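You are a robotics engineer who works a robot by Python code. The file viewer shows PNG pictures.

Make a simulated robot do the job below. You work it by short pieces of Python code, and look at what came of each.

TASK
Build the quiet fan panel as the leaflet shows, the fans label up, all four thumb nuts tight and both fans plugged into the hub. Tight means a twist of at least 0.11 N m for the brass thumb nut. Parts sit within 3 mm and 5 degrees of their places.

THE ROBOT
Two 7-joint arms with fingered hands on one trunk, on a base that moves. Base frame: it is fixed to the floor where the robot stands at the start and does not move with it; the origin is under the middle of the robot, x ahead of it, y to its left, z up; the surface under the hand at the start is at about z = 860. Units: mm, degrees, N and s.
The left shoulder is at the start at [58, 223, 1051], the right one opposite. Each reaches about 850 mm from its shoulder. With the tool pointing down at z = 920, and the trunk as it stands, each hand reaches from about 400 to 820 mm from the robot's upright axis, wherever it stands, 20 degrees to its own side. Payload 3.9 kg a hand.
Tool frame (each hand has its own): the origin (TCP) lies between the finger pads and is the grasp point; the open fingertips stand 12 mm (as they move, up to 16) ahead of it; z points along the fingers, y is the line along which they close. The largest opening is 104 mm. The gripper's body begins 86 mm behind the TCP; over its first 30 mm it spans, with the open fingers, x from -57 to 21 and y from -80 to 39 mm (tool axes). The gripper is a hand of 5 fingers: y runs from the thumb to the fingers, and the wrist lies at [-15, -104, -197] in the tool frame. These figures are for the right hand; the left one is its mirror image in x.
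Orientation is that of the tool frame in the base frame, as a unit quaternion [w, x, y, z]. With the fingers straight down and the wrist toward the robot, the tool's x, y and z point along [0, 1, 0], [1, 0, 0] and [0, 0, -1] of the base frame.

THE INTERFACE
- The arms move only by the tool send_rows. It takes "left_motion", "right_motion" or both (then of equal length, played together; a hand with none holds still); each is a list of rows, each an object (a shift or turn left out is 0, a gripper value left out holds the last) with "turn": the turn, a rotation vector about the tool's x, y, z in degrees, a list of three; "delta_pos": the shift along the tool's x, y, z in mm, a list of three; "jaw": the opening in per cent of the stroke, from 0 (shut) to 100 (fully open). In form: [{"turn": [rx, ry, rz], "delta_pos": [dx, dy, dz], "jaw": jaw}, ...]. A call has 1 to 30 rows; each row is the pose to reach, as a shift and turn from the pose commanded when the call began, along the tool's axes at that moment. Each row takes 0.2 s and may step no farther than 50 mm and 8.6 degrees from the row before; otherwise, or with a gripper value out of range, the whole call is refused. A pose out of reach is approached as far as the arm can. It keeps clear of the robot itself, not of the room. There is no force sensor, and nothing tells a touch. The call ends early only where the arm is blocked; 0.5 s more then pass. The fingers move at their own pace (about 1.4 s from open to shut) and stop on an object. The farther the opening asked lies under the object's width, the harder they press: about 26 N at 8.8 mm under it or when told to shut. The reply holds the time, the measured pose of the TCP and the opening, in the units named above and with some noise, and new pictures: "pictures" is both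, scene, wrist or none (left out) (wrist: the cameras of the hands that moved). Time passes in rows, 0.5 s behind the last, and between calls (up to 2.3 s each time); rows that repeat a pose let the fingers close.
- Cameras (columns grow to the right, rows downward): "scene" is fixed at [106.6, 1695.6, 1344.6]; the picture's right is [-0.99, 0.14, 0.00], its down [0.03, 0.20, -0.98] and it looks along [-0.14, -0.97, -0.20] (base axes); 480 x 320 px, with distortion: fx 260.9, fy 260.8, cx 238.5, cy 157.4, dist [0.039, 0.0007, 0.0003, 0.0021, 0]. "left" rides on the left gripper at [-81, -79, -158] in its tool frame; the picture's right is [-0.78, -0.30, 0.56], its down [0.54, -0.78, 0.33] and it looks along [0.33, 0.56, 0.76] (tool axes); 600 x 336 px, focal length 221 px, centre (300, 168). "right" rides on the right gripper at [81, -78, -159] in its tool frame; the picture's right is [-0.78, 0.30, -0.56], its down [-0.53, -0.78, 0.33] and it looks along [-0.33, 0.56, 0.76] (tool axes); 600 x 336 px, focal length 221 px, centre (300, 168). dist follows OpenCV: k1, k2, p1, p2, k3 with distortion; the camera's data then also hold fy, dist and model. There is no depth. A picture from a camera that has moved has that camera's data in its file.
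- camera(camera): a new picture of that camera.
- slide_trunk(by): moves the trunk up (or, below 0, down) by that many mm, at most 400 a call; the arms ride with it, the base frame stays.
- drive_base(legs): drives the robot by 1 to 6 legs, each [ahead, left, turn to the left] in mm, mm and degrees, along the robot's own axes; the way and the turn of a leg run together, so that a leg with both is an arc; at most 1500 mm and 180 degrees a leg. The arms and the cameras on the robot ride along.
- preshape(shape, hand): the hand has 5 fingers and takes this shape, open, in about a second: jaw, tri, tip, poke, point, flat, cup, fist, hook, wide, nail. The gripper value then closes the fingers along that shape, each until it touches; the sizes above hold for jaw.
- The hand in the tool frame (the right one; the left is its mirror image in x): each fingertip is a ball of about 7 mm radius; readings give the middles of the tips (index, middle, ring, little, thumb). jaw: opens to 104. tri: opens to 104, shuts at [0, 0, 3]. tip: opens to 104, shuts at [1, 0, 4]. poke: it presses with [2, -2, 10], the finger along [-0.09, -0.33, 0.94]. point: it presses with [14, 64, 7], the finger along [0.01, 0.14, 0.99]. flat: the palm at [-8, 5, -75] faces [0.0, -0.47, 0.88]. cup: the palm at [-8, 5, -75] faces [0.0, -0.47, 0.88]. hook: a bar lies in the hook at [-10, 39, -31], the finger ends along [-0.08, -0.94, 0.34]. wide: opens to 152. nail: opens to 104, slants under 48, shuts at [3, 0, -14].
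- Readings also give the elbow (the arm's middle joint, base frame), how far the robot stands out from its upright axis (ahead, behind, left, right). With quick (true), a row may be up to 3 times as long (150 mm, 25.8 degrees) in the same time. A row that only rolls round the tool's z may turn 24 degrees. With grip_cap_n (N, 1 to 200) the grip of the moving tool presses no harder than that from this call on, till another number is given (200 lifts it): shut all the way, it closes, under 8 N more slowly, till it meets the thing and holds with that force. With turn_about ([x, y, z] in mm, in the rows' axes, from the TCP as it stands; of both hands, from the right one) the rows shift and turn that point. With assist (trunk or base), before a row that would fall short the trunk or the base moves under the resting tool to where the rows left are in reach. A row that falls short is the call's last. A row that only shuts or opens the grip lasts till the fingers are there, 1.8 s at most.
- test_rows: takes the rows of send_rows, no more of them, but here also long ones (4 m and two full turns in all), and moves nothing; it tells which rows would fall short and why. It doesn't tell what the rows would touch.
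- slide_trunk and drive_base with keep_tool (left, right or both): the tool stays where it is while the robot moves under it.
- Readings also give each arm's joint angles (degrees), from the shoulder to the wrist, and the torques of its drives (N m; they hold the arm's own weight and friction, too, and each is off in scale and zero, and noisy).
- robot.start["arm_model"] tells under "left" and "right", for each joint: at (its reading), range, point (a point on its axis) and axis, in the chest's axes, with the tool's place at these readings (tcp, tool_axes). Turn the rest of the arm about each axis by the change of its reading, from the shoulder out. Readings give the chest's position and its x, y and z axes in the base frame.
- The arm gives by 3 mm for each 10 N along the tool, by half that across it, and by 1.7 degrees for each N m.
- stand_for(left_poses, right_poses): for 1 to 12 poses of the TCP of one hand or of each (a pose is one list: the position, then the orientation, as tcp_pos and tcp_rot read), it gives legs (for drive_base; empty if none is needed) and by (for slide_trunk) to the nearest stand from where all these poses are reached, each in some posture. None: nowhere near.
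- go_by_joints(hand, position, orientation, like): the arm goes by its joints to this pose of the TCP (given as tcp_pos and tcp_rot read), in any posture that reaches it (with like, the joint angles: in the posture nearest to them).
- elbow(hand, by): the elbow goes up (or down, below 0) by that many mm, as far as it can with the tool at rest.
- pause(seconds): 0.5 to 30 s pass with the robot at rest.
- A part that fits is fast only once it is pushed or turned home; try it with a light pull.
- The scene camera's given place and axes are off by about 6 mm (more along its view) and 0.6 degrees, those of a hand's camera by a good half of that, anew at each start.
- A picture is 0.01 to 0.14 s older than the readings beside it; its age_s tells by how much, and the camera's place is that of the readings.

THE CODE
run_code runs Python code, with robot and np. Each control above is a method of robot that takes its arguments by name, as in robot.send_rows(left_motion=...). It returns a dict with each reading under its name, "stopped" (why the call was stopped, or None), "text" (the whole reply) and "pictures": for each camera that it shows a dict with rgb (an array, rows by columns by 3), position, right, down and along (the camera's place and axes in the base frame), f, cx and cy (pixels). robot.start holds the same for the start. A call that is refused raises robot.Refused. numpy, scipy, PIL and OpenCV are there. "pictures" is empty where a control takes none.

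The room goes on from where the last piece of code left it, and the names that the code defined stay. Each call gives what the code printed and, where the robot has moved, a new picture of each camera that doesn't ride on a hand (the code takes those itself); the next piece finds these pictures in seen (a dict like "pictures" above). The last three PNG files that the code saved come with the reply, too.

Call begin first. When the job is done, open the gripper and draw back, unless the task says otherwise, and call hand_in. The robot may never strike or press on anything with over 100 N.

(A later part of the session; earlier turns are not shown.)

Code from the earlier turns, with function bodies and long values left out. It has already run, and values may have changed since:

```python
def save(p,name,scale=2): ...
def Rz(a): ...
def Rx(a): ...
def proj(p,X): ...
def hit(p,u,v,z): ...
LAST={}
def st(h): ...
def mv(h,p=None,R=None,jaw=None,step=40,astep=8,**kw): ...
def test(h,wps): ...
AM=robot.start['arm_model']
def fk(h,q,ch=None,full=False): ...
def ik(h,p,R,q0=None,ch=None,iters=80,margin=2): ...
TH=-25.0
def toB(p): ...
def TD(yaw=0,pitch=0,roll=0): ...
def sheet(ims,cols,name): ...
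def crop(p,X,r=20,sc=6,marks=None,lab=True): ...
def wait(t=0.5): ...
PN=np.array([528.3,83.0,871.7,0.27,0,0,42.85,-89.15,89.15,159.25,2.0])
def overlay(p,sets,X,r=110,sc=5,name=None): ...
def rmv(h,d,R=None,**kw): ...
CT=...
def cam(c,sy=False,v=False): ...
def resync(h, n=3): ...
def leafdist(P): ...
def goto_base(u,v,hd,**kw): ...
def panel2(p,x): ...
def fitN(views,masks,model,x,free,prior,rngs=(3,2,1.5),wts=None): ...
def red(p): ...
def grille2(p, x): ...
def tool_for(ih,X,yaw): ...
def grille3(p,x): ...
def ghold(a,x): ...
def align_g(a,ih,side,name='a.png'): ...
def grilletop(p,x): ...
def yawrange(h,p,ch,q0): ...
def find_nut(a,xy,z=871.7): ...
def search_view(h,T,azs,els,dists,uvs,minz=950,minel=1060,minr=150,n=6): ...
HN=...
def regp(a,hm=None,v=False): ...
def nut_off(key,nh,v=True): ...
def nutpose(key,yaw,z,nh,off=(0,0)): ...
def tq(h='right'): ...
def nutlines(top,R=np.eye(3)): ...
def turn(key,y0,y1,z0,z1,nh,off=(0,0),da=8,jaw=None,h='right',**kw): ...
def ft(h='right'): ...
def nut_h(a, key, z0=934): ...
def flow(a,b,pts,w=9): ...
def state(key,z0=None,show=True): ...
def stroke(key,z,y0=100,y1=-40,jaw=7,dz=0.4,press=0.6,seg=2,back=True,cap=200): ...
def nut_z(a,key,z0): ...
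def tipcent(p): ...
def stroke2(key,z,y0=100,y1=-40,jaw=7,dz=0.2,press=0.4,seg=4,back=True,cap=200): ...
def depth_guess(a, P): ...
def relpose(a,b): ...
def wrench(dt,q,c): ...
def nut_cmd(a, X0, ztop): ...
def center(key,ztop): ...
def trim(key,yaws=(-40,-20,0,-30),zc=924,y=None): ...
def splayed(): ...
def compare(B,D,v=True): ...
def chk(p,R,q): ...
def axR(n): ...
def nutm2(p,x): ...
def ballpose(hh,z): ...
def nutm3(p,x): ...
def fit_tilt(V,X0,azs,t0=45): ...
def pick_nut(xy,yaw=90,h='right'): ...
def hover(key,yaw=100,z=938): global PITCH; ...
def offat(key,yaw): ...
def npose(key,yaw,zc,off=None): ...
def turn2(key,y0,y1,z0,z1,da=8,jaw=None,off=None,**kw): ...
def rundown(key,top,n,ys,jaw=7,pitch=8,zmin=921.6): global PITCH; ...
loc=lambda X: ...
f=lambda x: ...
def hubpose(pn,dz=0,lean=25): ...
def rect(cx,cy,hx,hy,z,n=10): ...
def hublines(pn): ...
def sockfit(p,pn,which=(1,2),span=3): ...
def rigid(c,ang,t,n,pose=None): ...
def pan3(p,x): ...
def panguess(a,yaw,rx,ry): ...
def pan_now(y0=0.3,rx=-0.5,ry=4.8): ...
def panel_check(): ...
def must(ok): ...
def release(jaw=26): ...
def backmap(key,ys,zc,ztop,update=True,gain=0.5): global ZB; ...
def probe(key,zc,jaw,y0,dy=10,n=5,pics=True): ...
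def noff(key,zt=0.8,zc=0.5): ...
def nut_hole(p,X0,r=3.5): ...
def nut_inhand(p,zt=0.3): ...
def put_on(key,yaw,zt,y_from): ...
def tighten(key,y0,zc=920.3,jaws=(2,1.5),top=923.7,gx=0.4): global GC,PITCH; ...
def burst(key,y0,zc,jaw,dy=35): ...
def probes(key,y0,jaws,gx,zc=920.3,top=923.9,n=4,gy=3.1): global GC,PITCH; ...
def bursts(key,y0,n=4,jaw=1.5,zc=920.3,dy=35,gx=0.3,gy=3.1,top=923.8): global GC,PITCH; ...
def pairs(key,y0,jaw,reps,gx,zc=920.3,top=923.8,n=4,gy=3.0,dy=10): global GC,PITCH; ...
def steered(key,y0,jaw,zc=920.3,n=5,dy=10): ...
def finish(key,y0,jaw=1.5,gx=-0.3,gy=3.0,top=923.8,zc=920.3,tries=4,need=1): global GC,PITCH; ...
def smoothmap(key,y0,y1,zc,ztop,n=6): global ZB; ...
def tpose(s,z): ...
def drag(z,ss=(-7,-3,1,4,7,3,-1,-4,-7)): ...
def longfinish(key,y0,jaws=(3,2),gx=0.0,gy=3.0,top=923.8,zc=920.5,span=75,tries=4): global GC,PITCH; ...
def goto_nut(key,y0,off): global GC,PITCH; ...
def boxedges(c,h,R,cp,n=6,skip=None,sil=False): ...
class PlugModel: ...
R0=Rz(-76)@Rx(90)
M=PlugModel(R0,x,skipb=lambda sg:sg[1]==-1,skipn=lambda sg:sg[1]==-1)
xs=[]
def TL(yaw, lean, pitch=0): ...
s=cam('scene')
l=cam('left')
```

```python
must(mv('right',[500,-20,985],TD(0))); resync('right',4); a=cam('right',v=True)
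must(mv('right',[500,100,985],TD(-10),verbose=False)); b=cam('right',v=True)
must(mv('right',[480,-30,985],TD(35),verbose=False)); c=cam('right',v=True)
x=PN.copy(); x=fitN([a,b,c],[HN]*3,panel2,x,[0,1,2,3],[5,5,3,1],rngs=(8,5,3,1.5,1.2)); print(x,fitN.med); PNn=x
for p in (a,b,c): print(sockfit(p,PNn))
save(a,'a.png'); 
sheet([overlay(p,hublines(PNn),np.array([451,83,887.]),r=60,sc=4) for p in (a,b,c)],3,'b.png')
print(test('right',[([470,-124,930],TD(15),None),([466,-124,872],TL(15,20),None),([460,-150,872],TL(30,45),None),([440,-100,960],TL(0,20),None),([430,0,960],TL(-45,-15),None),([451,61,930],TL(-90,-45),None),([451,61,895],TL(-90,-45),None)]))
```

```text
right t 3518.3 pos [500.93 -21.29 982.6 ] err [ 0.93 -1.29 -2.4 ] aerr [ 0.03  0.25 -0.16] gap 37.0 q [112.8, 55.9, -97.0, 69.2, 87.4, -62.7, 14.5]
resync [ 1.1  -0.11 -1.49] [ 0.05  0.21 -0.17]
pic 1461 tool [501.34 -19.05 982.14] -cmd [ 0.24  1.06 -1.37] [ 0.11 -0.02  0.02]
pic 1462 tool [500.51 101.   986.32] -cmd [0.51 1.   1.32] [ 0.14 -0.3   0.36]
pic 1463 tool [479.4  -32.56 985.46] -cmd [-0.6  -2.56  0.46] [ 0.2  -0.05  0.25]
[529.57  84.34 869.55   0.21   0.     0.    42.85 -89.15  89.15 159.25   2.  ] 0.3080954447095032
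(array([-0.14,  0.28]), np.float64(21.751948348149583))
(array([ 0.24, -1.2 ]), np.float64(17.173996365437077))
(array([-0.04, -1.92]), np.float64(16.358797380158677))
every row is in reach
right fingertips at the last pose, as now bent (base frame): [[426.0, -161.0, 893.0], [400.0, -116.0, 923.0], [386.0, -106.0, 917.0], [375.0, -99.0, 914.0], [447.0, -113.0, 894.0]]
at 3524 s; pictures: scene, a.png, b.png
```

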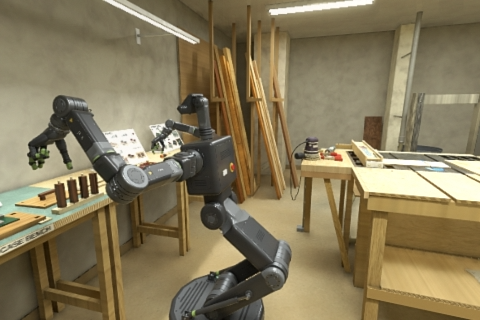

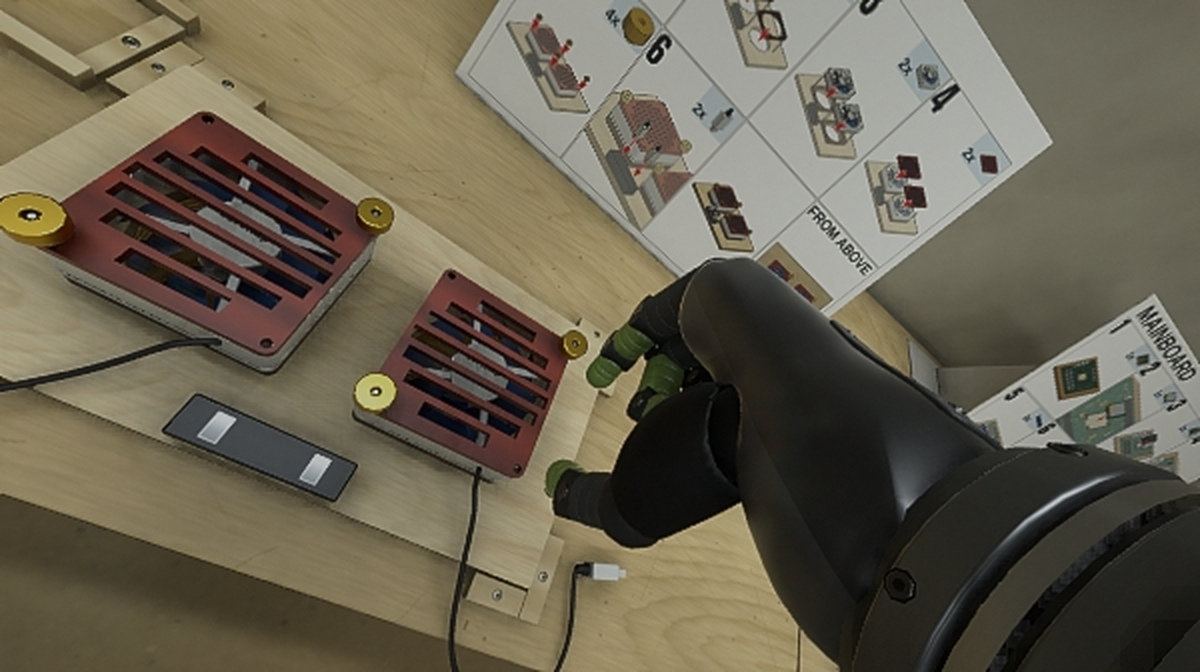

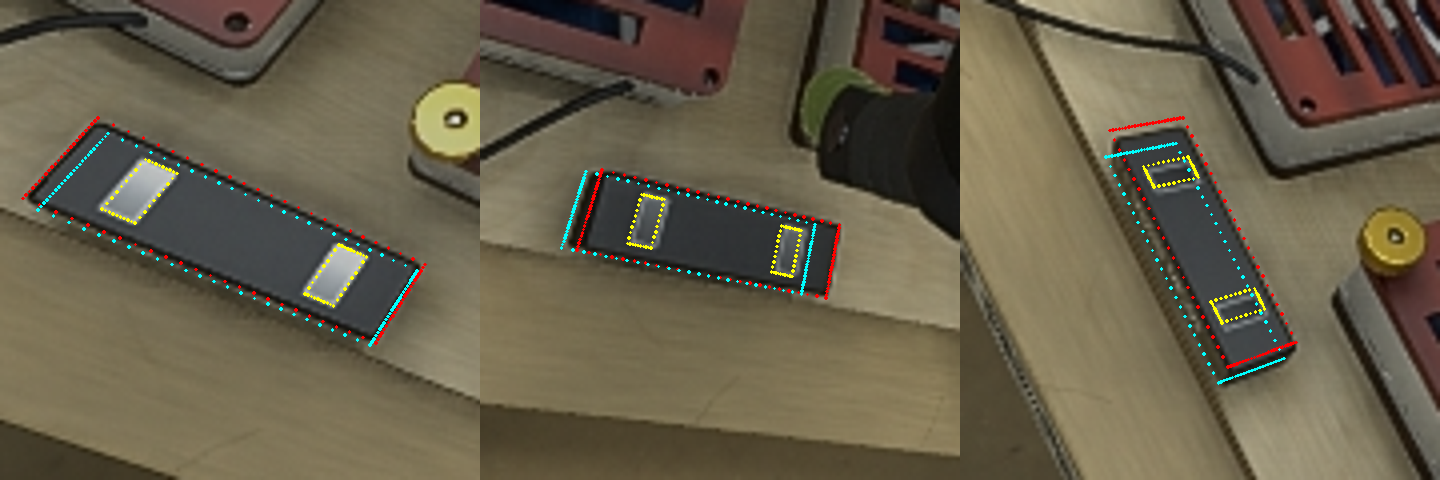

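```python
PT=np.array([0,0,3.6])
def tcp_for(P,R): return np.array(P,float)-R@PT
must(mv('right',[490,-135,935],TD(60),jaw=26,verbose=False)); a=cam('right',v=True)
must(mv('right',[490,-135,930],TD(15),verbose=False)); b=cam('right',v=True)
must(mv('right',[475,-135,905],TL(15,15),verbose=False)); c=cam('right',v=True)
R0=Rz(-75.3)@Rx(90); x=np.array([466.5,-123.5,866.7,0,0,0,10.05,7,4.68,7.4,10.5,4.8])
M=PlugModel(R0,x,skipb=lambda sg:sg[1]==-1,skipn=lambda sg:sg[1]==-1); xs=[]
for p in (a,b,c):
    xi=fitN([p],[HN],M,x,[0,1,5],[3,3,3],rngs=(3,2,1.5)); xs.append(xi); print(xi[:6],fitN.med)
print(fitN([a,b,c],[HN]*3,M,x,[0,1,2,5],[3,3,3,3],rngs=(3,2,1.5))[:6],fitN.med)
sheet([overlay(p,[(M(p,xi)[0],(255,0,0))],x[:3],r=30,sc=8) for p,xi in zip((a,b,c),xs)],3,'b.png'); save(c,'a.png')
```

```text
STOPPED None | time_s: 3526.3
left_tcp_pos: [604.1, 752.8, 1128.2]
left_tcp_rot: [0.0, 0.797, 0.604, 0.0]
left_finger_gap: 103.0
left_shape: tri
left_fingertips: [[-8.0, 56.9, 4.0], [8.5, 58.8, 4.2], [25.7, -7.4, -54.7], [35.9, -8.1, -61.2], [-0.6, -59.0, 2.1]]
left_joint angles: [101.9, 90.6, -46.2, 97.0, 85.9, -102.4, 13.2]
left_joint torques: [4.77, -2.91, 5.63, -1.46, -0.37, 0.53, 0.01]
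left_elbow: [331.0, 8
right t 3526.3 pos [484.33 -88.62 957.2 ] err [-5.67 46.38 22.2 ] aerr [  0.11  -0.12 -10.92] gap 25.1 q [104.7, 36.3, -88.0, 5.3, 120.6, -89.6, -78.6]
Traceback (most recent call last):
  File "code239", line 3, in <module>
    must(mv('right',[490,-135,935],TD(60),jaw=26,verbose=False)); a=cam('right',v=True)
    ~~~~^^^^^^^^^^^^^^^^^^^^^^^^^^^^^^^^^^^^^^^^^^^^^^^^^^^^^^^^
  File "code192", line 2, in must
    if not ok: raise RuntimeError('move stopped')
               ^^^^^^^^^^^^^^^^^^^^^^^^^^^^^^^^^^
RuntimeError: move stopped
at 3526 s; pictures: scene
```

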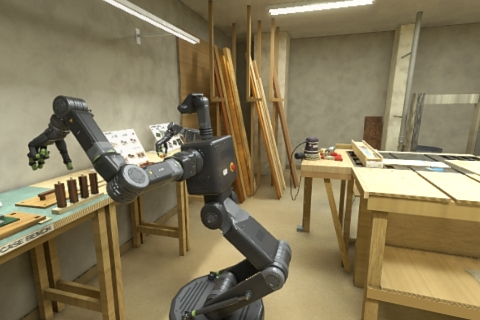

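```python
must(mv('right',[475,-100,957],TD(10))); resync('right',4)
print(test('right',[([485,-135,930],TD(15),None),([490,-130,925],TD(-10),None),([475,-135,905],TL(15,15),None),([466,-124,871],TL(15,20),None)]))
```

```text
right t 3528.0 pos [475.63 -99.29 959.6 ] err [0.63 0.71 2.6 ] aerr [ 0.05 -0.15  0.05] gap 25.1 q [106.5, 62.2, -90.4, 60.9, 98.0, -62.4, -13.0]
resync [-0.13  1.08  1.04] [ 0.06 -0.18  0.03]
every row is in reach
right fingertips at the last pose, as now bent (base frame): [[390.0, -315.0, 867.0], [368.0, -302.0, 918.0], [363.0, -313.0, 931.0], [359.0, -321.0, 942.0], [349.0, -307.0, 868.0]]
at 3530 s; pictures: scene
```

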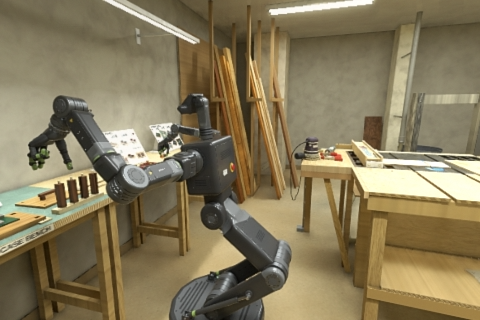

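```python
must(mv('right',[495,-135,925],TD(-15),jaw=26,verbose=False)); a=cam('right',v=True)
must(mv('right',[485,-135,925],TD(15),verbose=False)); b=cam('right',v=True)
must(mv('right',[475,-135,905],TL(15,15),verbose=False)); c=cam('right',v=True)
R0=Rz(-75.3)@Rx(90); x=np.array([466.5,-123.5,866.7,0,0,0,10.05,7,4.68,7.4,10.5,4.8])
M=PlugModel(R0,x,skipb=lambda sg:sg[1]==-1,skipn=lambda sg:sg[1]==-1); xs=[]
for p in (a,b,c):
    xi=fitN([p],[HN],M,x,[0,1,5],[3,3,3],rngs=(3,2,1.5)); xs.append(xi); print(xi[:6],fitN.med)
print(fitN([a,b,c],[HN]*3,M,x,[0,1,2,5],[3,3,3,3],rngs=(3,2,1.5))[:6],fitN.med)
sheet([overlay(p,[(M(p,xi)[0],(255,0,0))],x[:3],r=30,sc=8) for p,xi in zip((a,b,c),xs)],3,'b.png'); save(c,'a.png')
```

```text
pic 1464 tool [ 494.85 -135.01  924.41] -cmd [-0.15 -0.01 -0.59] [-0.11  0.12  0.11]
pic 1465 tool [ 484.97 -134.45  924.11] -cmd [-0.03  0.55 -0.89] [-0.1  -0.11 -0.  ]
pic 1466 tool [ 474.56 -134.24  905.55] -cmd [-0.44  0.76  0.55] [-0.09  0.02 -0.08]
[ 465.24 -124.4   866.7     0.      0.     -0.55] 0.13916455113505813
[ 465.82 -123.88  866.7     0.      0.     -0.11] 0.11672326375037292
[ 466.12 -123.94  866.7     0.      0.     -0.49] 0.20534921366880513
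[ 465.06 -123.23  868.68    0.      0.     -0.35] 0.22076036358931514
at 3534 s; pictures: scene, b.png, a.png
```

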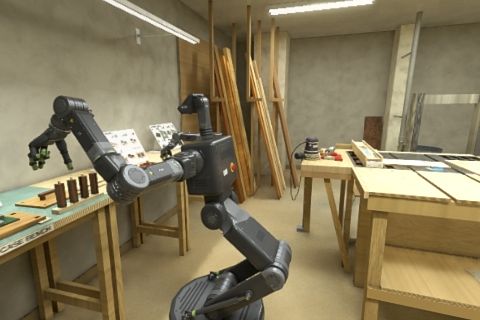

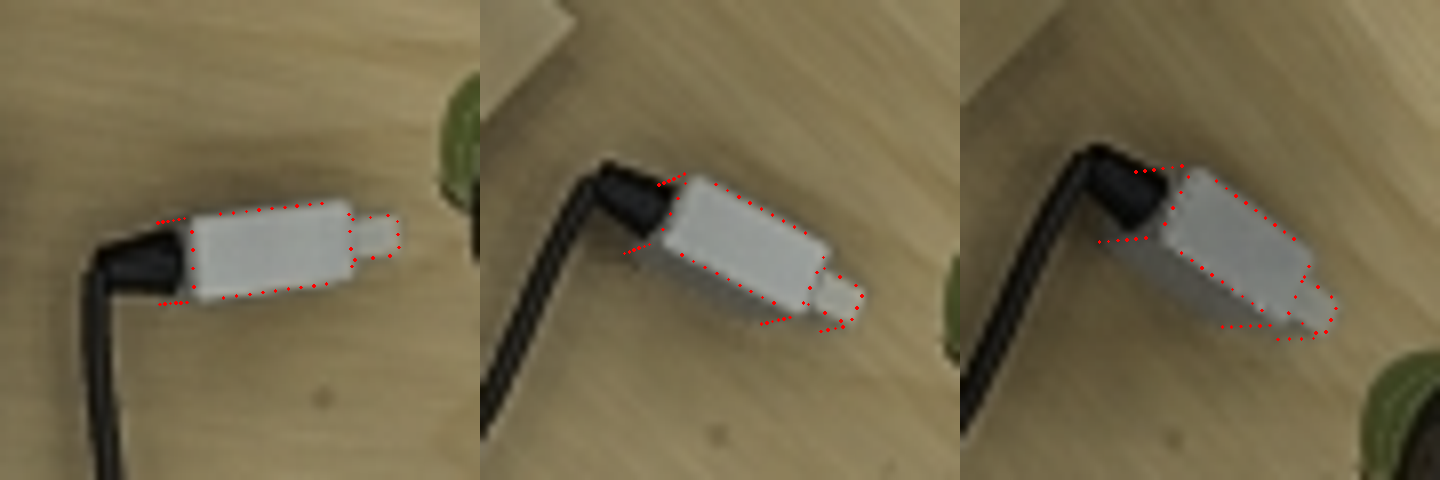

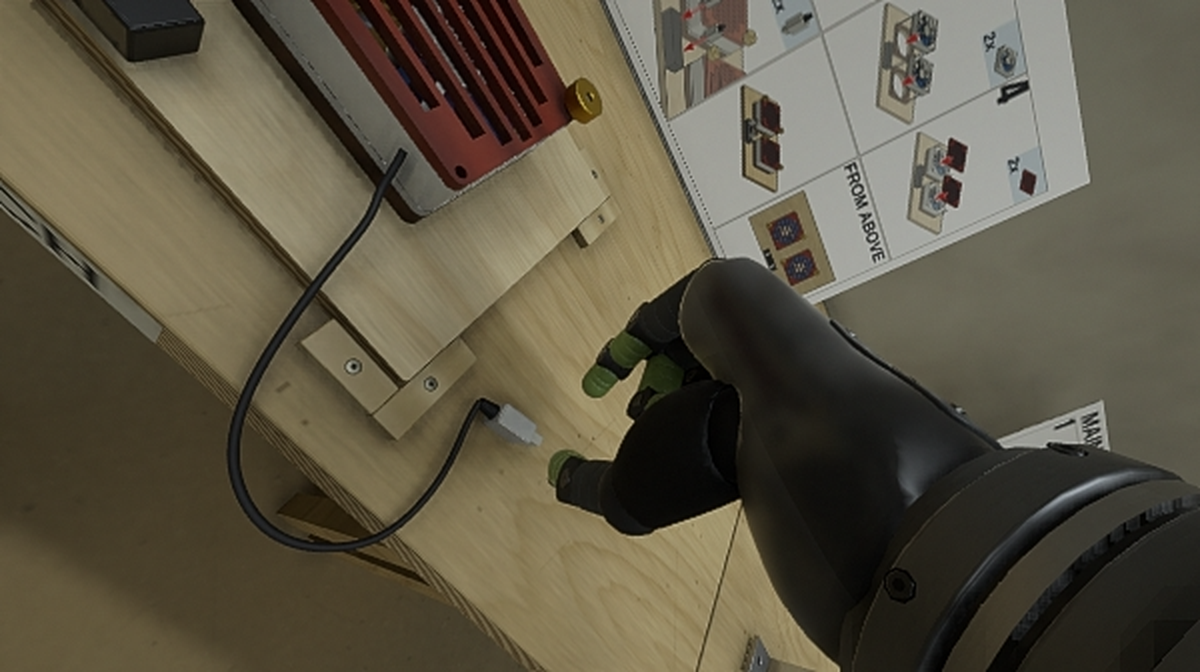

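```python
g1=hit(c,452/2,189/2,912.7); g2=hit(c,565/2,125/2,912.7); g3=hit(c,400/2,152/2,895); print(g1,g2,g3)
P2=np.array([465.7,-123.9,866.7]); nd=Rz(-75.6)@[1,0,0]
for al in (35,40,45,50):
    R=TL(14.4,al); T=tcp_for(P2-2*nd+[0,0,1.5],R)
    print(al,[R.T@(g-T) for g in (g1,g1+(g2-g1)*0.2,np.array([475,-91,868.5]),np.array([440,-76,871.7]))], 'cam',T+R@[81,-78,-159])
```

```text
[481.06 -27.64 912.7 ] [559.81 -27.48 912.7 ] [485.95  -7.07 895.  ]
35 [array([ 46.08,  38.82, -82.99]), array([ 42.9 ,  54.08, -80.76]), array([ 22.4 ,  17.19, -12.45]), array([ 39.59, -12.98, -28.4 ])] cam [349.96  13.24 954.93]
40 [array([ 38.36,  38.82, -86.68]), array([ 35.39,  54.08, -84.18]), array([ 20.91,  17.19, -14.34]), array([ 36.65, -12.98, -31.73])] cam [348.23  19.97 940.69]
45 [array([ 30.35,  38.82, -89.68]), array([ 27.6 ,  54.08, -86.93]), array([ 19.27,  17.19, -16.1 ]), array([ 33.44, -12.98, -34.79])] cam [346.82  25.48 925.9 ]
50 [array([ 22.1 ,  38.82, -91.97]), array([ 19.6 ,  54.08, -88.99]), array([ 17.48,  17.19, -17.7 ]), array([ 29.96, -12.98, -37.55])] cam [345.73  29.71 910.67]
at 3534 s; pictures: none, as the robot has not moved
```

```python
Rp=TL(14.4,43); Pp=P2-2*nd; Pp[2]=868.2
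must(mv('right',tcp_for(Pp+[0,0,35],Rp),Rp,jaw=24)); resync('right',2)
must(mv('right',tcp_for(Pp+[0,0,12],Rp),Rp,step=12)); a=cam('right',v=True); print(LAST['right_fingertips'])
x=np.r_[P2,0,0,0,10.05,7,4.68,7.4,10.5,4.8]; M=PlugModel(Rz(-75.6)@Rx(90),x,skipb=lambda sg:sg[1]==-1,skipn=lambda sg:sg[1]==-1)
xi=fitN([a],[HN],M,x,[0,1,2,5],[2,2,2,2],rngs=(2.5,2,1.5)); print(xi[:6],fitN.med)
tips=np.array(LAST['right_fingertips'])[[0,4]]@a['tool'][1].T+a['tool'][0]; print(tips)
save(a,'a.png'); overlay(a,[(M(a,xi)[0],(255,0,0)),(tips,(255,255,0))],x[:3],r=50,sc=8,name='b.png')
```

```text
right t 3535.1 pos [ 464.95 -120.16  905.9 ] err [ 0.35 -0.58  0.07] aerr [ 0.12 -0.01  0.07] gap 23.4 q [101.5, 68.5, -99.4, 91.1, 42.1, -54.7, 11.5]
resync [-0.01  0.73 -0.05] [ 0.15  0.06 -0.04]
right t 3536.9 pos [ 464.89 -120.52  882.8 ] err [ 0.3  -0.94 -0.03] aerr [-0.37  0.05 -0.02] gap 23.4 q [98.5, 68.1, -99.7, 90.7, 39.0, -53.0, 14.4]
pic 1467 tool [ 463.62 -120.83  882.9 ] -cmd [-0.97 -1.25  0.06] [-0.28 -0.01 -0.  ]
[[-0.4, 18.9, 3.8], [-8.9, -4.5, -47.2], [-24.5, -7.0, -54.6], [-35.9, -9.1, -61.4], [0.1, -20.7, 3.7]]
[ 464.91 -124.71  866.31    0.      0.      0.79] 0.1269185831112195
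[[ 482.65 -118.94  880.39]
 [ 444.18 -128.36  880.16]]
at 3537 s; pictures: scene, a.png, b.png
```

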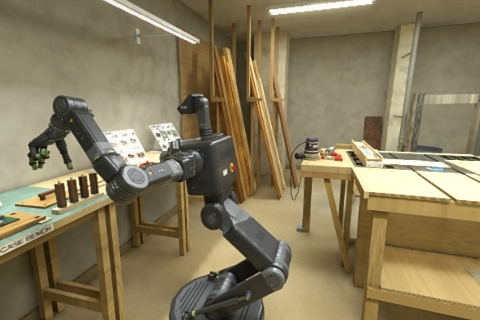

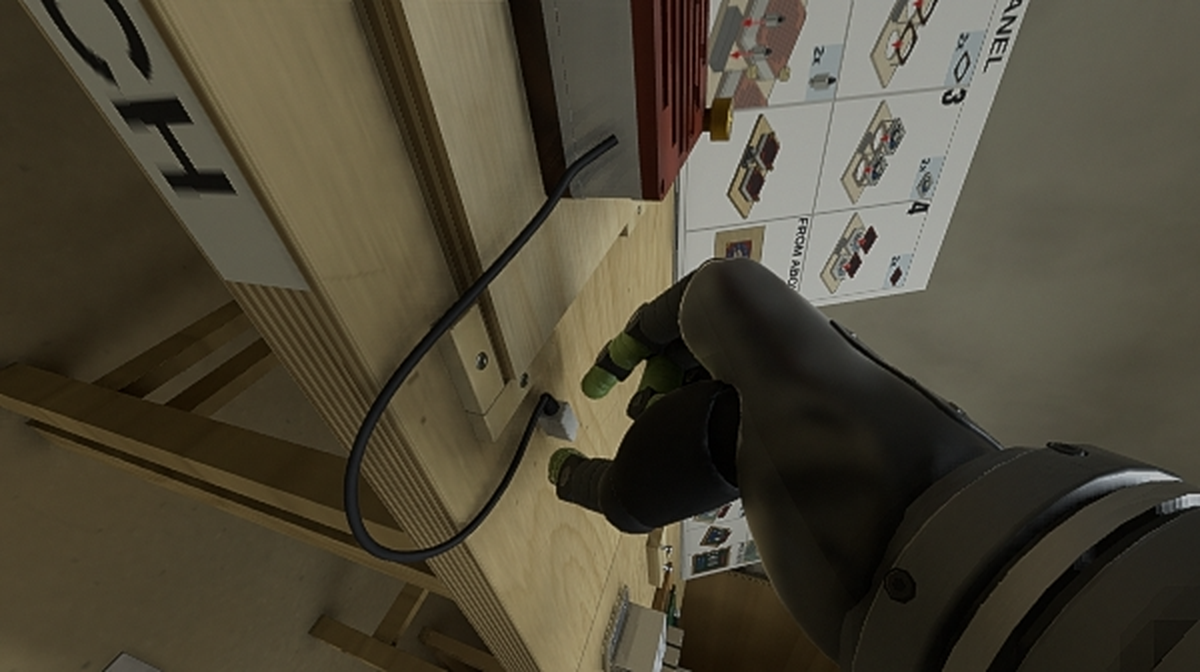

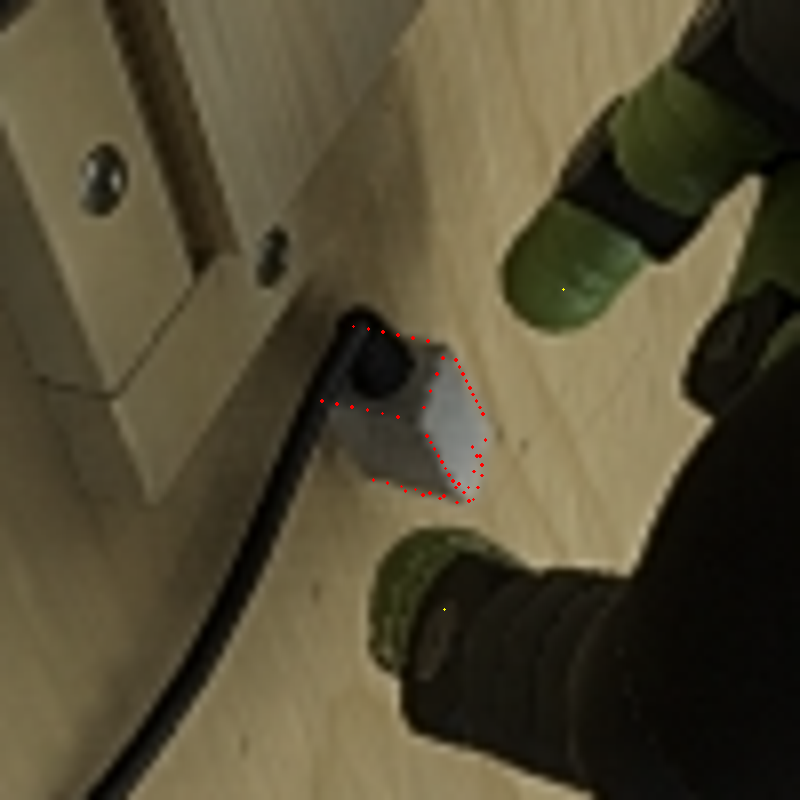

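```python
Pp=np.array([465.8,-123.7,0])-1.5*nd+[0,0,868.0]
must(mv('right',tcp_for(Pp,Rp),Rp,jaw=18,step=6)); a=cam('right',v=True); print(LAST['right_fingertips'])
must(mv('right',jaw=0,grip_cap_n=5)); wait(1.0); st('right'); print(LAST['right_fingertips']); b=cam('right',v=True)
must(mv('right',jaw=0,grip_cap_n=15)); wait(0.6); st('right'); print(LAST['right_fingertips']); c=cam('right',v=True)
sheet([crop(p,Pp,r=35,sc=7) for p in (a,b,c)],3,'b.png')
```

```text
right t 3538.0 pos [ 465.39 -120.4   870.8 ] err [ 0.57 -0.53  0.17] aerr [-0.32 -0.09  0.04] gap 15.7 q [97.0, 67.9, -99.8, 90.1, 37.5, -51.8, 15.8]
pic 1468 tool [ 465.58 -121.33  871.82] -cmd [ 0.77 -1.46  1.19] [-0.34 -0.05 -0.01]
[[0.4, 14.8, 3.1], [-9.0, -4.4, -47.8], [-25.9, -7.3, -55.7], [-36.4, -8.1, -62.4], [0.2, -15.1, 3.2]]
right t 3538.8 pos [ 465.13 -120.08  873.  ] err [ 0.31 -0.21  2.37] aerr [-0.34 -0.13 -0.04] gap 0.0 q [97.0, 67.9, -99.8, 90.2, 37.5, -51.9, 15.8]
right t 3539.8 pos [ 465.65 -120.5   871.6 ] err [ 0.84 -0.63  0.97] aerr [-0.39  0.02 -0.1 ] gap 2.0 q [97.0, 67.9, -99.8, 90.2, 37.5, -51.9, 15.8]
[[1.2, 9.9, 5.0], [-7.7, -4.3, -52.2], [-25.2, -6.1, -61.8], [-37.1, -6.8, -67.0], [1.2, -11.3, 3.2]]
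pic 1469 tool [ 464.05 -120.12  872.11] -cmd [-0.77 -0.25  1.47] [-0.29 -0.06 -0.02]
right t 3540.4 pos [ 465.91 -120.82  871.7 ] err [ 1.1  -0.95  1.07] aerr [-0.5  -0.12  0.11] gap 3.3 q [97.0, 67.9, -99.8, 90.2, 37.5, -51.9, 15.8]
right t 3541.0 pos [ 465.92 -120.59  871.5 ] err [ 1.1  -0.72  0.87] aerr [-0.5  -0.12  0.11] gap 2.0 q [97.0, 67.9, -99.8, 90.2, 37.5, -51.9, 15.9]
[[0.6, 9.1, 4.7], [-8.4, -2.2, -58.2], [-26.5, -4.8, -64.5], [-36.8, -5.3, -69.7], [0.1, -10.1, 3.6]]
pic 1470 tool [ 464.3  -120.13  872.06] -cmd [-0.52 -0.26  1.43] [-0.3  -0.07 -0.01]
at 3541 s; pictures: scene, b.png
```

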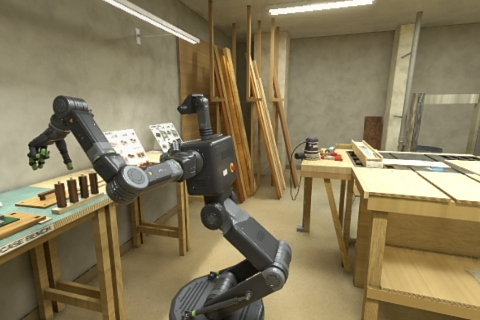

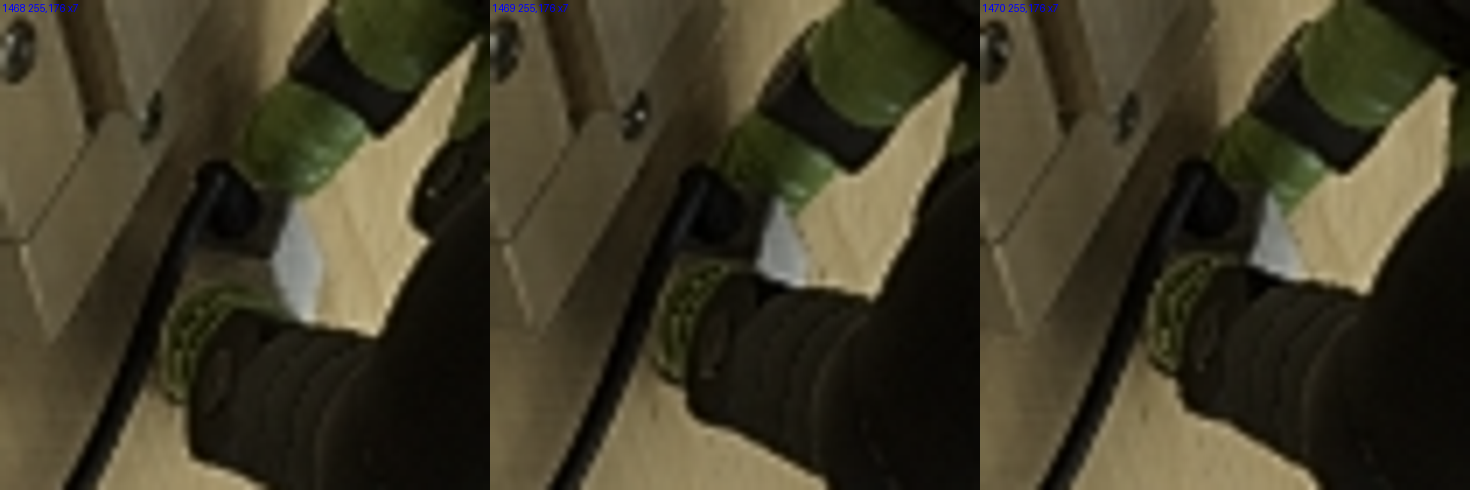

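```python
must(rmv('right',[0,0,16],step=8)); a=cam('right',v=True); print(LAST['right_fingertips'])
must(rmv('right',[-10,0,44],step=15)); b=cam('right',v=True); print(LAST['right_fingertips'])
sheet([crop(p,p['tool'][0],r=35,sc=7) for p in (c,a,b)],3,'b.png'); save(b,'a.png')
```

```text
right t 3542.0 pos [ 465.63 -121.17  886.4 ] err [ 0.82 -1.3  -0.23] aerr [-0.27  0.01  0.01] gap 3.8 q [98.4, 68.2, -98.9, 90.5, 39.4, -53.2, 13.6]
pic 1471 tool [ 464.98 -120.78  885.87] -cmd [ 0.16 -0.91 -0.76] [-0.29  0.01 -0.04]
[[1.2, 10.1, 5.1], [-8.4, -2.2, -58.2], [-26.5, -4.8, -64.5], [-36.8, -5.3, -69.7], [0.1, -10.1, 3.6]]
right t 3544.0 pos [ 455.69 -121.61  930.5 ] err [ 0.87 -1.74 -0.13] aerr [-0.22 -0.13  0.07] gap 3.8 q [103.7, 70.1, -98.3, 93.3, 43.8, -57.5, 9.0]
pic 1472 tool [ 455.47 -120.17  930.89] -cmd [ 0.65 -0.3   0.25] [-0.31 -0.02 -0.03]
[[1.2, 10.1, 5.1], [-8.4, -2.2, -58.2], [-26.5, -4.8, -64.5], [-36.8, -5.3, -69.7], [0.1, -10.1, 3.6]]
at 3544 s; pictures: scene, b.png, a.png
```

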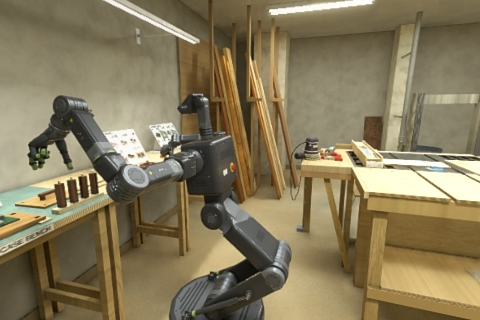

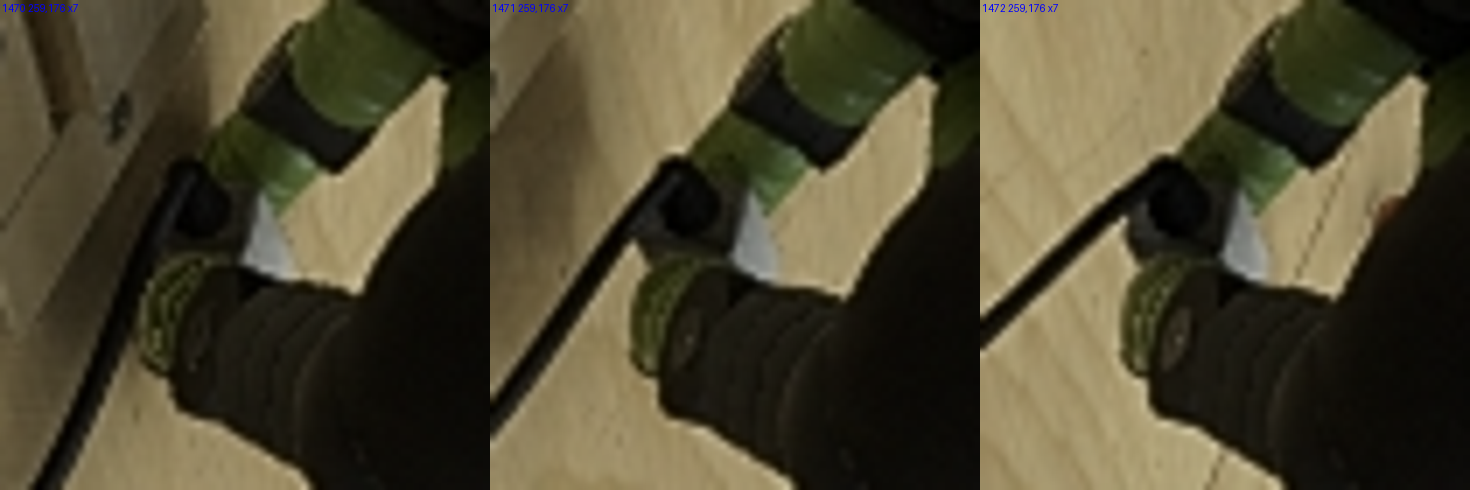

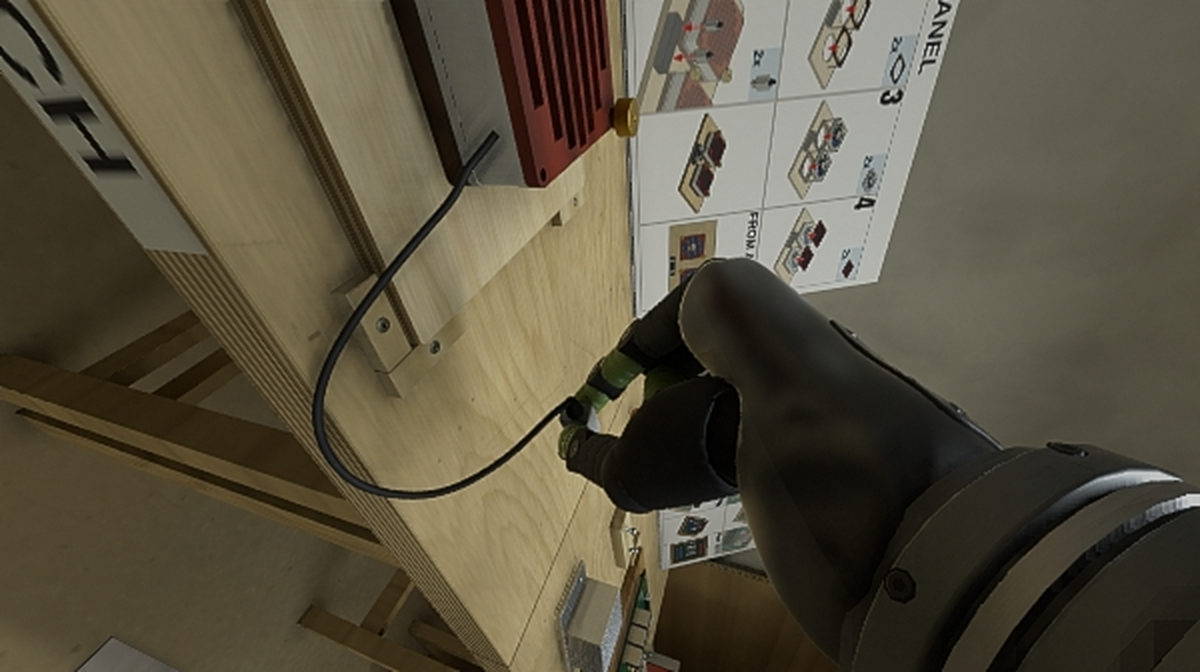

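```python
must(mv('right',[450,-90,965],TL(0,15),astep=6,step=20)); a=cam('right',v=True)
must(mv('right',[450,-30,970],TL(-45,-20),astep=6,step=20)); b=cam('right',v=True)
save(a,'a.png'); save(b,'b.png')
```

```text
right t 3545.6 pos [450.94 -89.18 963.9 ] err [ 0.94  0.82 -1.1 ] aerr [-0.09  0.06 -0.07] gap 3.8 q [106.8, 66.5, -89.7, 82.4, 69.4, -67.2, 13.5]
pic 1473 tool [450.09 -90.95 964.32] -cmd [ 0.09 -0.95 -0.68] [-0.02  0.12 -0.03]
right t 3547.9 pos [449.37 -28.79 969.7 ] err [-0.63  1.21 -0.3 ] aerr [-0.31  0.09 -0.28] gap 3.8 q [103.1, 69.1, -85.4, 94.6, 62.3, -71.3, 79.8]
pic 1474 tool [450.19 -29.31 968.51] -cmd [ 0.19  0.69 -1.49] [-0.41  0.1  -0.22]
at 3548 s; pictures: scene, a.png, b.png
```

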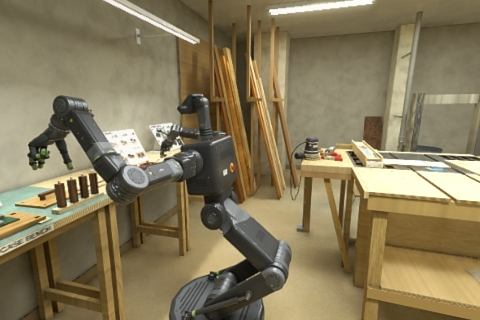

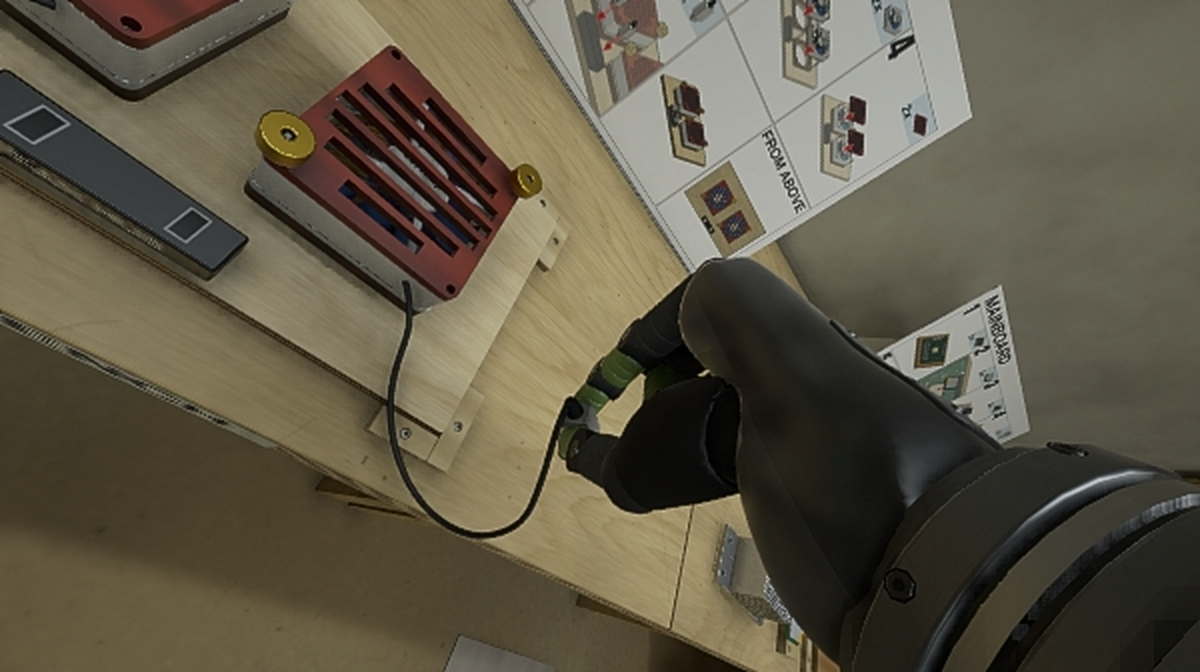

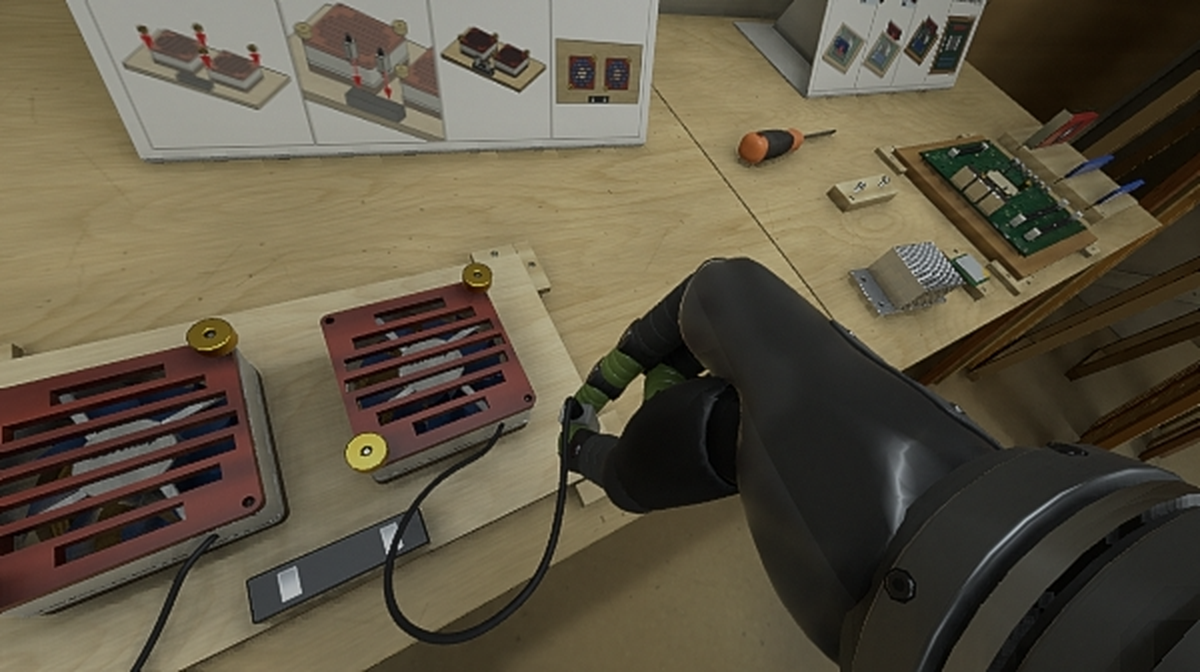

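```python
Ri=TL(-90,-47)
must(mv('right',[448,20,965],TL(-70,-35),astep=6,step=20)); a=cam('right',v=True)
must(mv('right',[448,61,950],Ri,astep=6,step=20)); b=cam('right',v=True)
save(a,'a.png'); save(b,'b.png'); print(toB(LAST['right_elbow']))
```

```text
right t 3550.4 pos [449.39  19.44 964.1 ] err [ 1.39 -0.56 -0.9 ] aerr [-0.02 -0.07 -0.18] gap 3.8 q [101.5, 66.0, -88.7, 108.6, 45.5, -81.8, 126.3]
pic 1475 tool [449.81  19.75 964.74] -cmd [ 1.81 -0.25 -0.26] [-0.14 -0.12 -0.08]
right t 3551.7 pos [449.3   60.56 948.8 ] err [ 1.3  -0.44 -1.2 ] aerr [-0.26 -0.04 -0.18] gap 3.8 q [96.4, 54.5, -90.9, 112.1, 32.7, -100.5, 159.0]
pic 1476 tool [449.91  61.39 948.62] -cmd [ 1.91  0.39 -1.38] [-0.2  -0.   -0.15]
[ 113.11  -79.77 1078.7 ]
at 3552 s; pictures: scene, a.png, b.png
```

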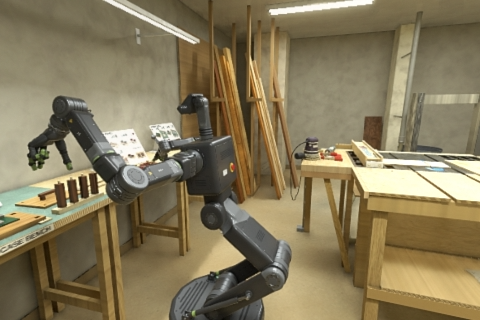

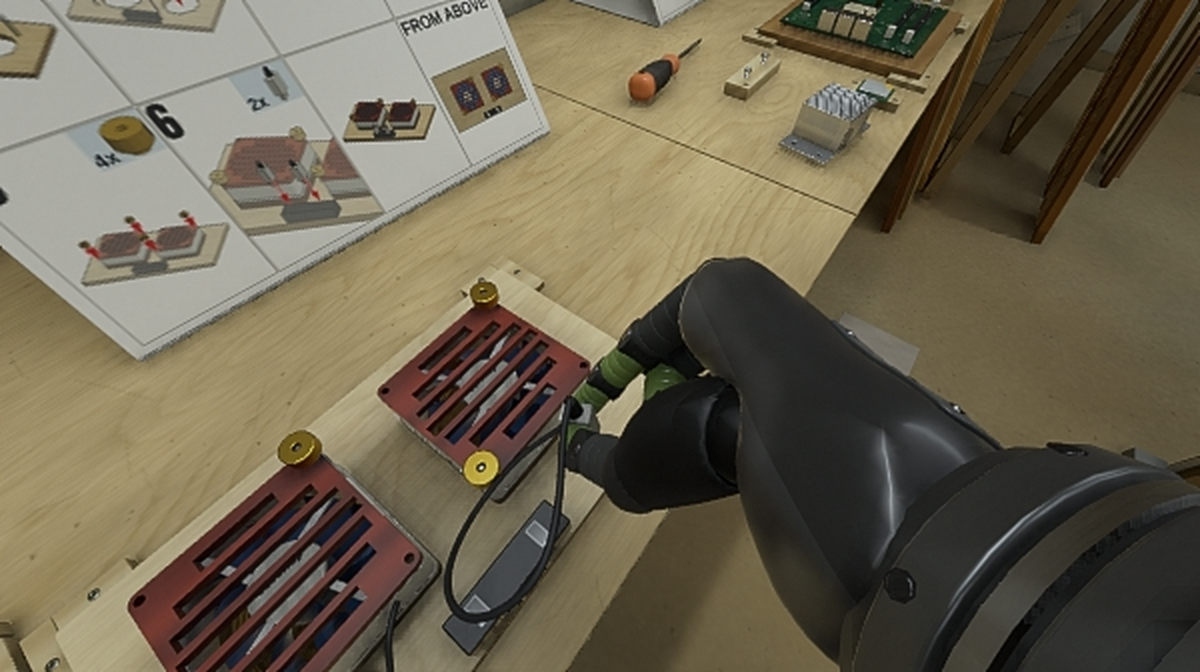

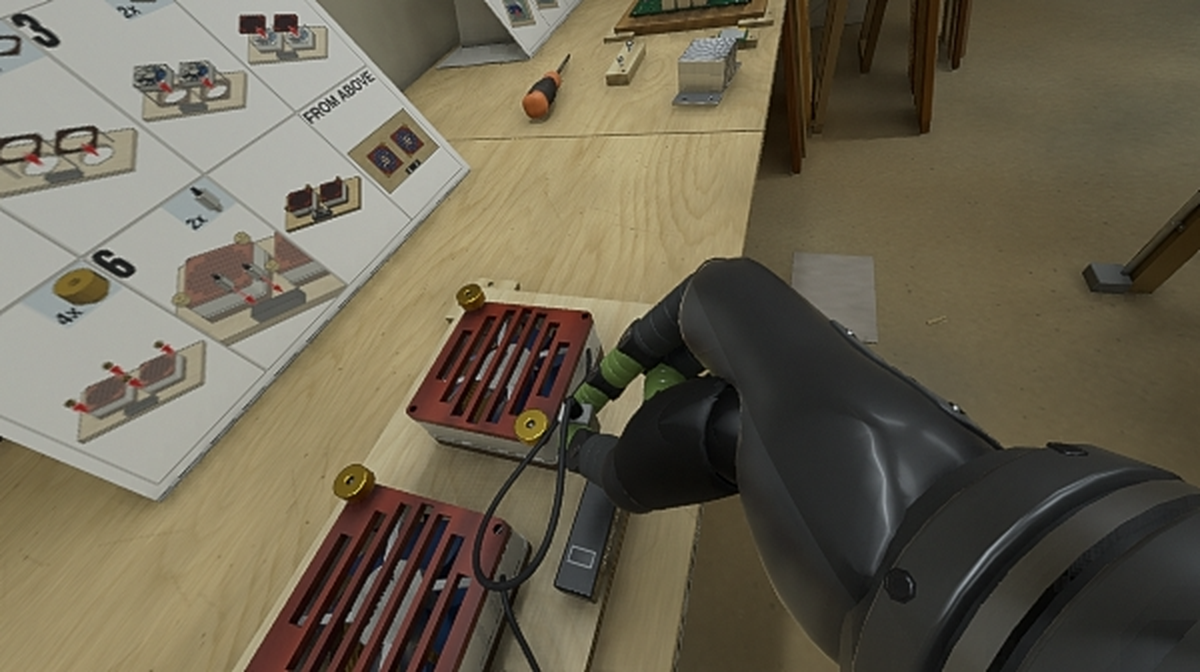

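```python
print(CT, LAST['left_joint angles'], AM['left']['range'])
def hullpts(h,p,R,shape_='closed'):
    # spheres (centre, radius) covering the hand, camera and wrist
    S=[([0,0,0],12),([5,30,-25],18),([0,-25,-25],16),([-20,20,-55],35),([0,-35,-60],25),([-15,15,-90],42),([-10,-35,-105],45),([-15,-65,-150],48),([-15,-104,-197],58),([81,-78,-159],32),([45,-78,-159],30)]
    C=np.array([s[0] for s in S],float); r=np.array([s[1] for s in S],float)
    if h=='left': C[:,0]*=-1
    return C@R.T+p,r
def armsph(h,q):
    pts=fk(h,q,full=True)[2]; return np.array([pts[3]+(pts[5]-pts[3])*t for t in np.linspace(0,1,6)]),np.full(6,55.)
def envclear(C,r):
    d=[]
    for lo_,hi_ in (([403,-900,0],[1000,1500,872]),([474,-30,0],[605,225,925]),([420,530,0],[520,800,995])):
        d.append(np.linalg.norm(C-np.clip(C,lo_,hi_),axis=1)-r)
    d.append(leafdist(C)-r); return np.min(d)
def pairclear(A,B): return (np.linalg.norm(A[0][:,None]-B[0][None],axis=2)-A[1][:,None]-B[1][None]).min()
def campose(h,p,R):
    t,Rc=CT[h]; Rw=R@Rc; return dict(position=p+R@t,right=Rw[:,0],down=Rw[:,1],along=Rw[:,2],f=221.,cx=300,cy=168,cam=h)
qR=np.array(LAST['right_joint angles'],float)
RH=[hullpts('right',np.array([449,61,z]),Ri) for z in (900,930,960)]+[armsph('right',qR)]
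RHs=(np.vstack([a for a,b in RH]),np.concatenate([b for a,b in RH]))
rng_=np.random.default_rng(0); res=[]; tgt=np.array([451,61,892.]); qL=np.array(LAST['left_joint angles'],float)
for k in range(60000):
    R=TD(rng_.uniform(-120,30),rng_.uniform(0,90),rng_.uniform(-60,60))
    cp=np.array([rng_.uniform(400,540),rng_.uniform(150,300),rng_.uniform(925,1040)])
    p=cp-R@CT['left'][0]; c_=campose('left',p,R)
    w=p+R@[15,-104,-197]
    if np.linalg.norm(w-[-82,625,1051])>640: continue
    uv=proj(c_,np.array([tgt,tgt+[0,0,45]]))
    if (tgt-cp)@c_['along']<50 or not((uv[:,0]>350).all() and (uv[:,0]<560).all() and (uv[:,1]>30).all() and (uv[:,1]<305).all()): continue
    H=hullpts('left',p,R); e=envclear(*H); pc=pairclear(H,RHs)
    if e<15 or pc<20: continue
    res.append(((tgt-cp)@c_['along'],np.linalg.norm(tgt-cp),cp,p,R,e,pc,uv[0]))
print(len(res)); res.sort(key=lambda r:r[1]+r[0]+0.7*(r[2][2]-925)-0.7*(r[2][0]-450)); good=[]
for r in res[:120]:
    q,e=ik('left',r[3],r[4],qL,iters=120,margin=5)
    if e<1 and pairclear(armsph('left',q),RHs)>20 and envclear(*armsph('left',q))>20:
        good.append((r,q)); print(np.round(r[0]),np.round(r[1]),np.round(r[2]),np.round(r[3]),round(r[5]),round(r[6]),np.round(r[7]),np.round(q))
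        if len(good)>14: break
```

```text
{'right': (array([  81.49,  -77.69, -159.17]), array([[-0.78, -0.54, -0.33],
       [ 0.3 , -0.78,  0.56],
       [-0.56,  0.33,  0.76]])), 'left': (array([ -81.49,  -77.69, -159.17]), array([[-0.78,  0.54,  0.33],
       [-0.3 , -0.78,  0.56],
       [ 0.56,  0.33,  0.76]]))} [102.2, 90.3, -45.9, 96.8, 85.8, -102.9, 13.2] [[-66.0, 170.0], [-23.0, 147.0], [-147.0, 147.0], [2.0, 144.0], [-164.0, 164.0], [-115.0, 115.0], [-172.0, 172.0]]
113
166.0 234.0 [409. 282. 956.] [569. 173. 974.] 27 88 [503.  83.] [ 88.  -9. -91.  33.  23.  21.  34.]
146.0 216.0 [ 400.  238. 1005.] [566. 137. 988.] 43 40 [541. 166.] [  96.  -18. -111.   23.   39.   19.   53.]
162.0 244.0 [412. 292. 959.] [564. 174. 987.] 28 95 [550. 169.] [ 83. -15. -74.  16.  11.  39.  46.]
159.0 246.0 [406. 294. 957.] [578. 203. 970.] 22 93 [541.  67.] [ 82.  -3. -77.  43.  12.  11.  36.]
153.0 226.0 [406. 256. 996.] [567. 149. 975.] 26 57 [538. 204.] [ 88. -17. -89.  19.  19.  24.  63.]
157.0 236.0 [419. 270. 998.] [587. 176. 966.] 25 75 [533.  83.] [  97.  -16. -119.   21.   31.   21.   66.]
189.0 246.0 [420. 299. 943.] [565. 171. 969.] 23 84 [458.  75.] [  91.  -12. -104.   24.   29.   34.   33.]
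165.0 250.0 [404. 297. 961.] [ 558.  185. 1002.] 47 92 [549. 125.] [ 81.  -6. -72.  39.   7.  25.  36.]
175.0 252.0 [425. 299. 972.] [576. 177. 989.] 42 97 [514.  83.] [  94.  -14. -109.   20.   36.   34.   40.]
175.0 245.0 [407. 290. 966.] [ 543.  156. 1007.] 50 71 [517. 162.] [ 88. -13. -89.  22.  21.  40.  39.]
157.0 228.0 [ 401.  247. 1013.] [569. 151. 989.] 48 45 [528. 124.] [ 104.  -18. -130.   29.   57.   18.   49.]
192.0 240.0 [408. 288. 957.] [555. 161. 979.] 38 51 [427.  61.] [ 100.  -10. -115.   38.   42.   21.   19.]
180.0 231.0 [401. 270. 978.] [555. 152. 960.] 16 66 [475. 133.] [  96.  -16. -120.   24.   47.   28.   51.]
184.0 229.0 [401. 264. 985.] [543. 131. 990.] 50 37 [453. 108.] [ 100.  -18. -119.   25.   32.   29.   43.]
175.0 255.0 [406. 295. 985.] [565. 182. 966.] 15 86 [532. 210.] [ 84.  -8. -86.  30.  28.  25.  58.]
at 3552 s; pictures: none, as the robot has not moved
```

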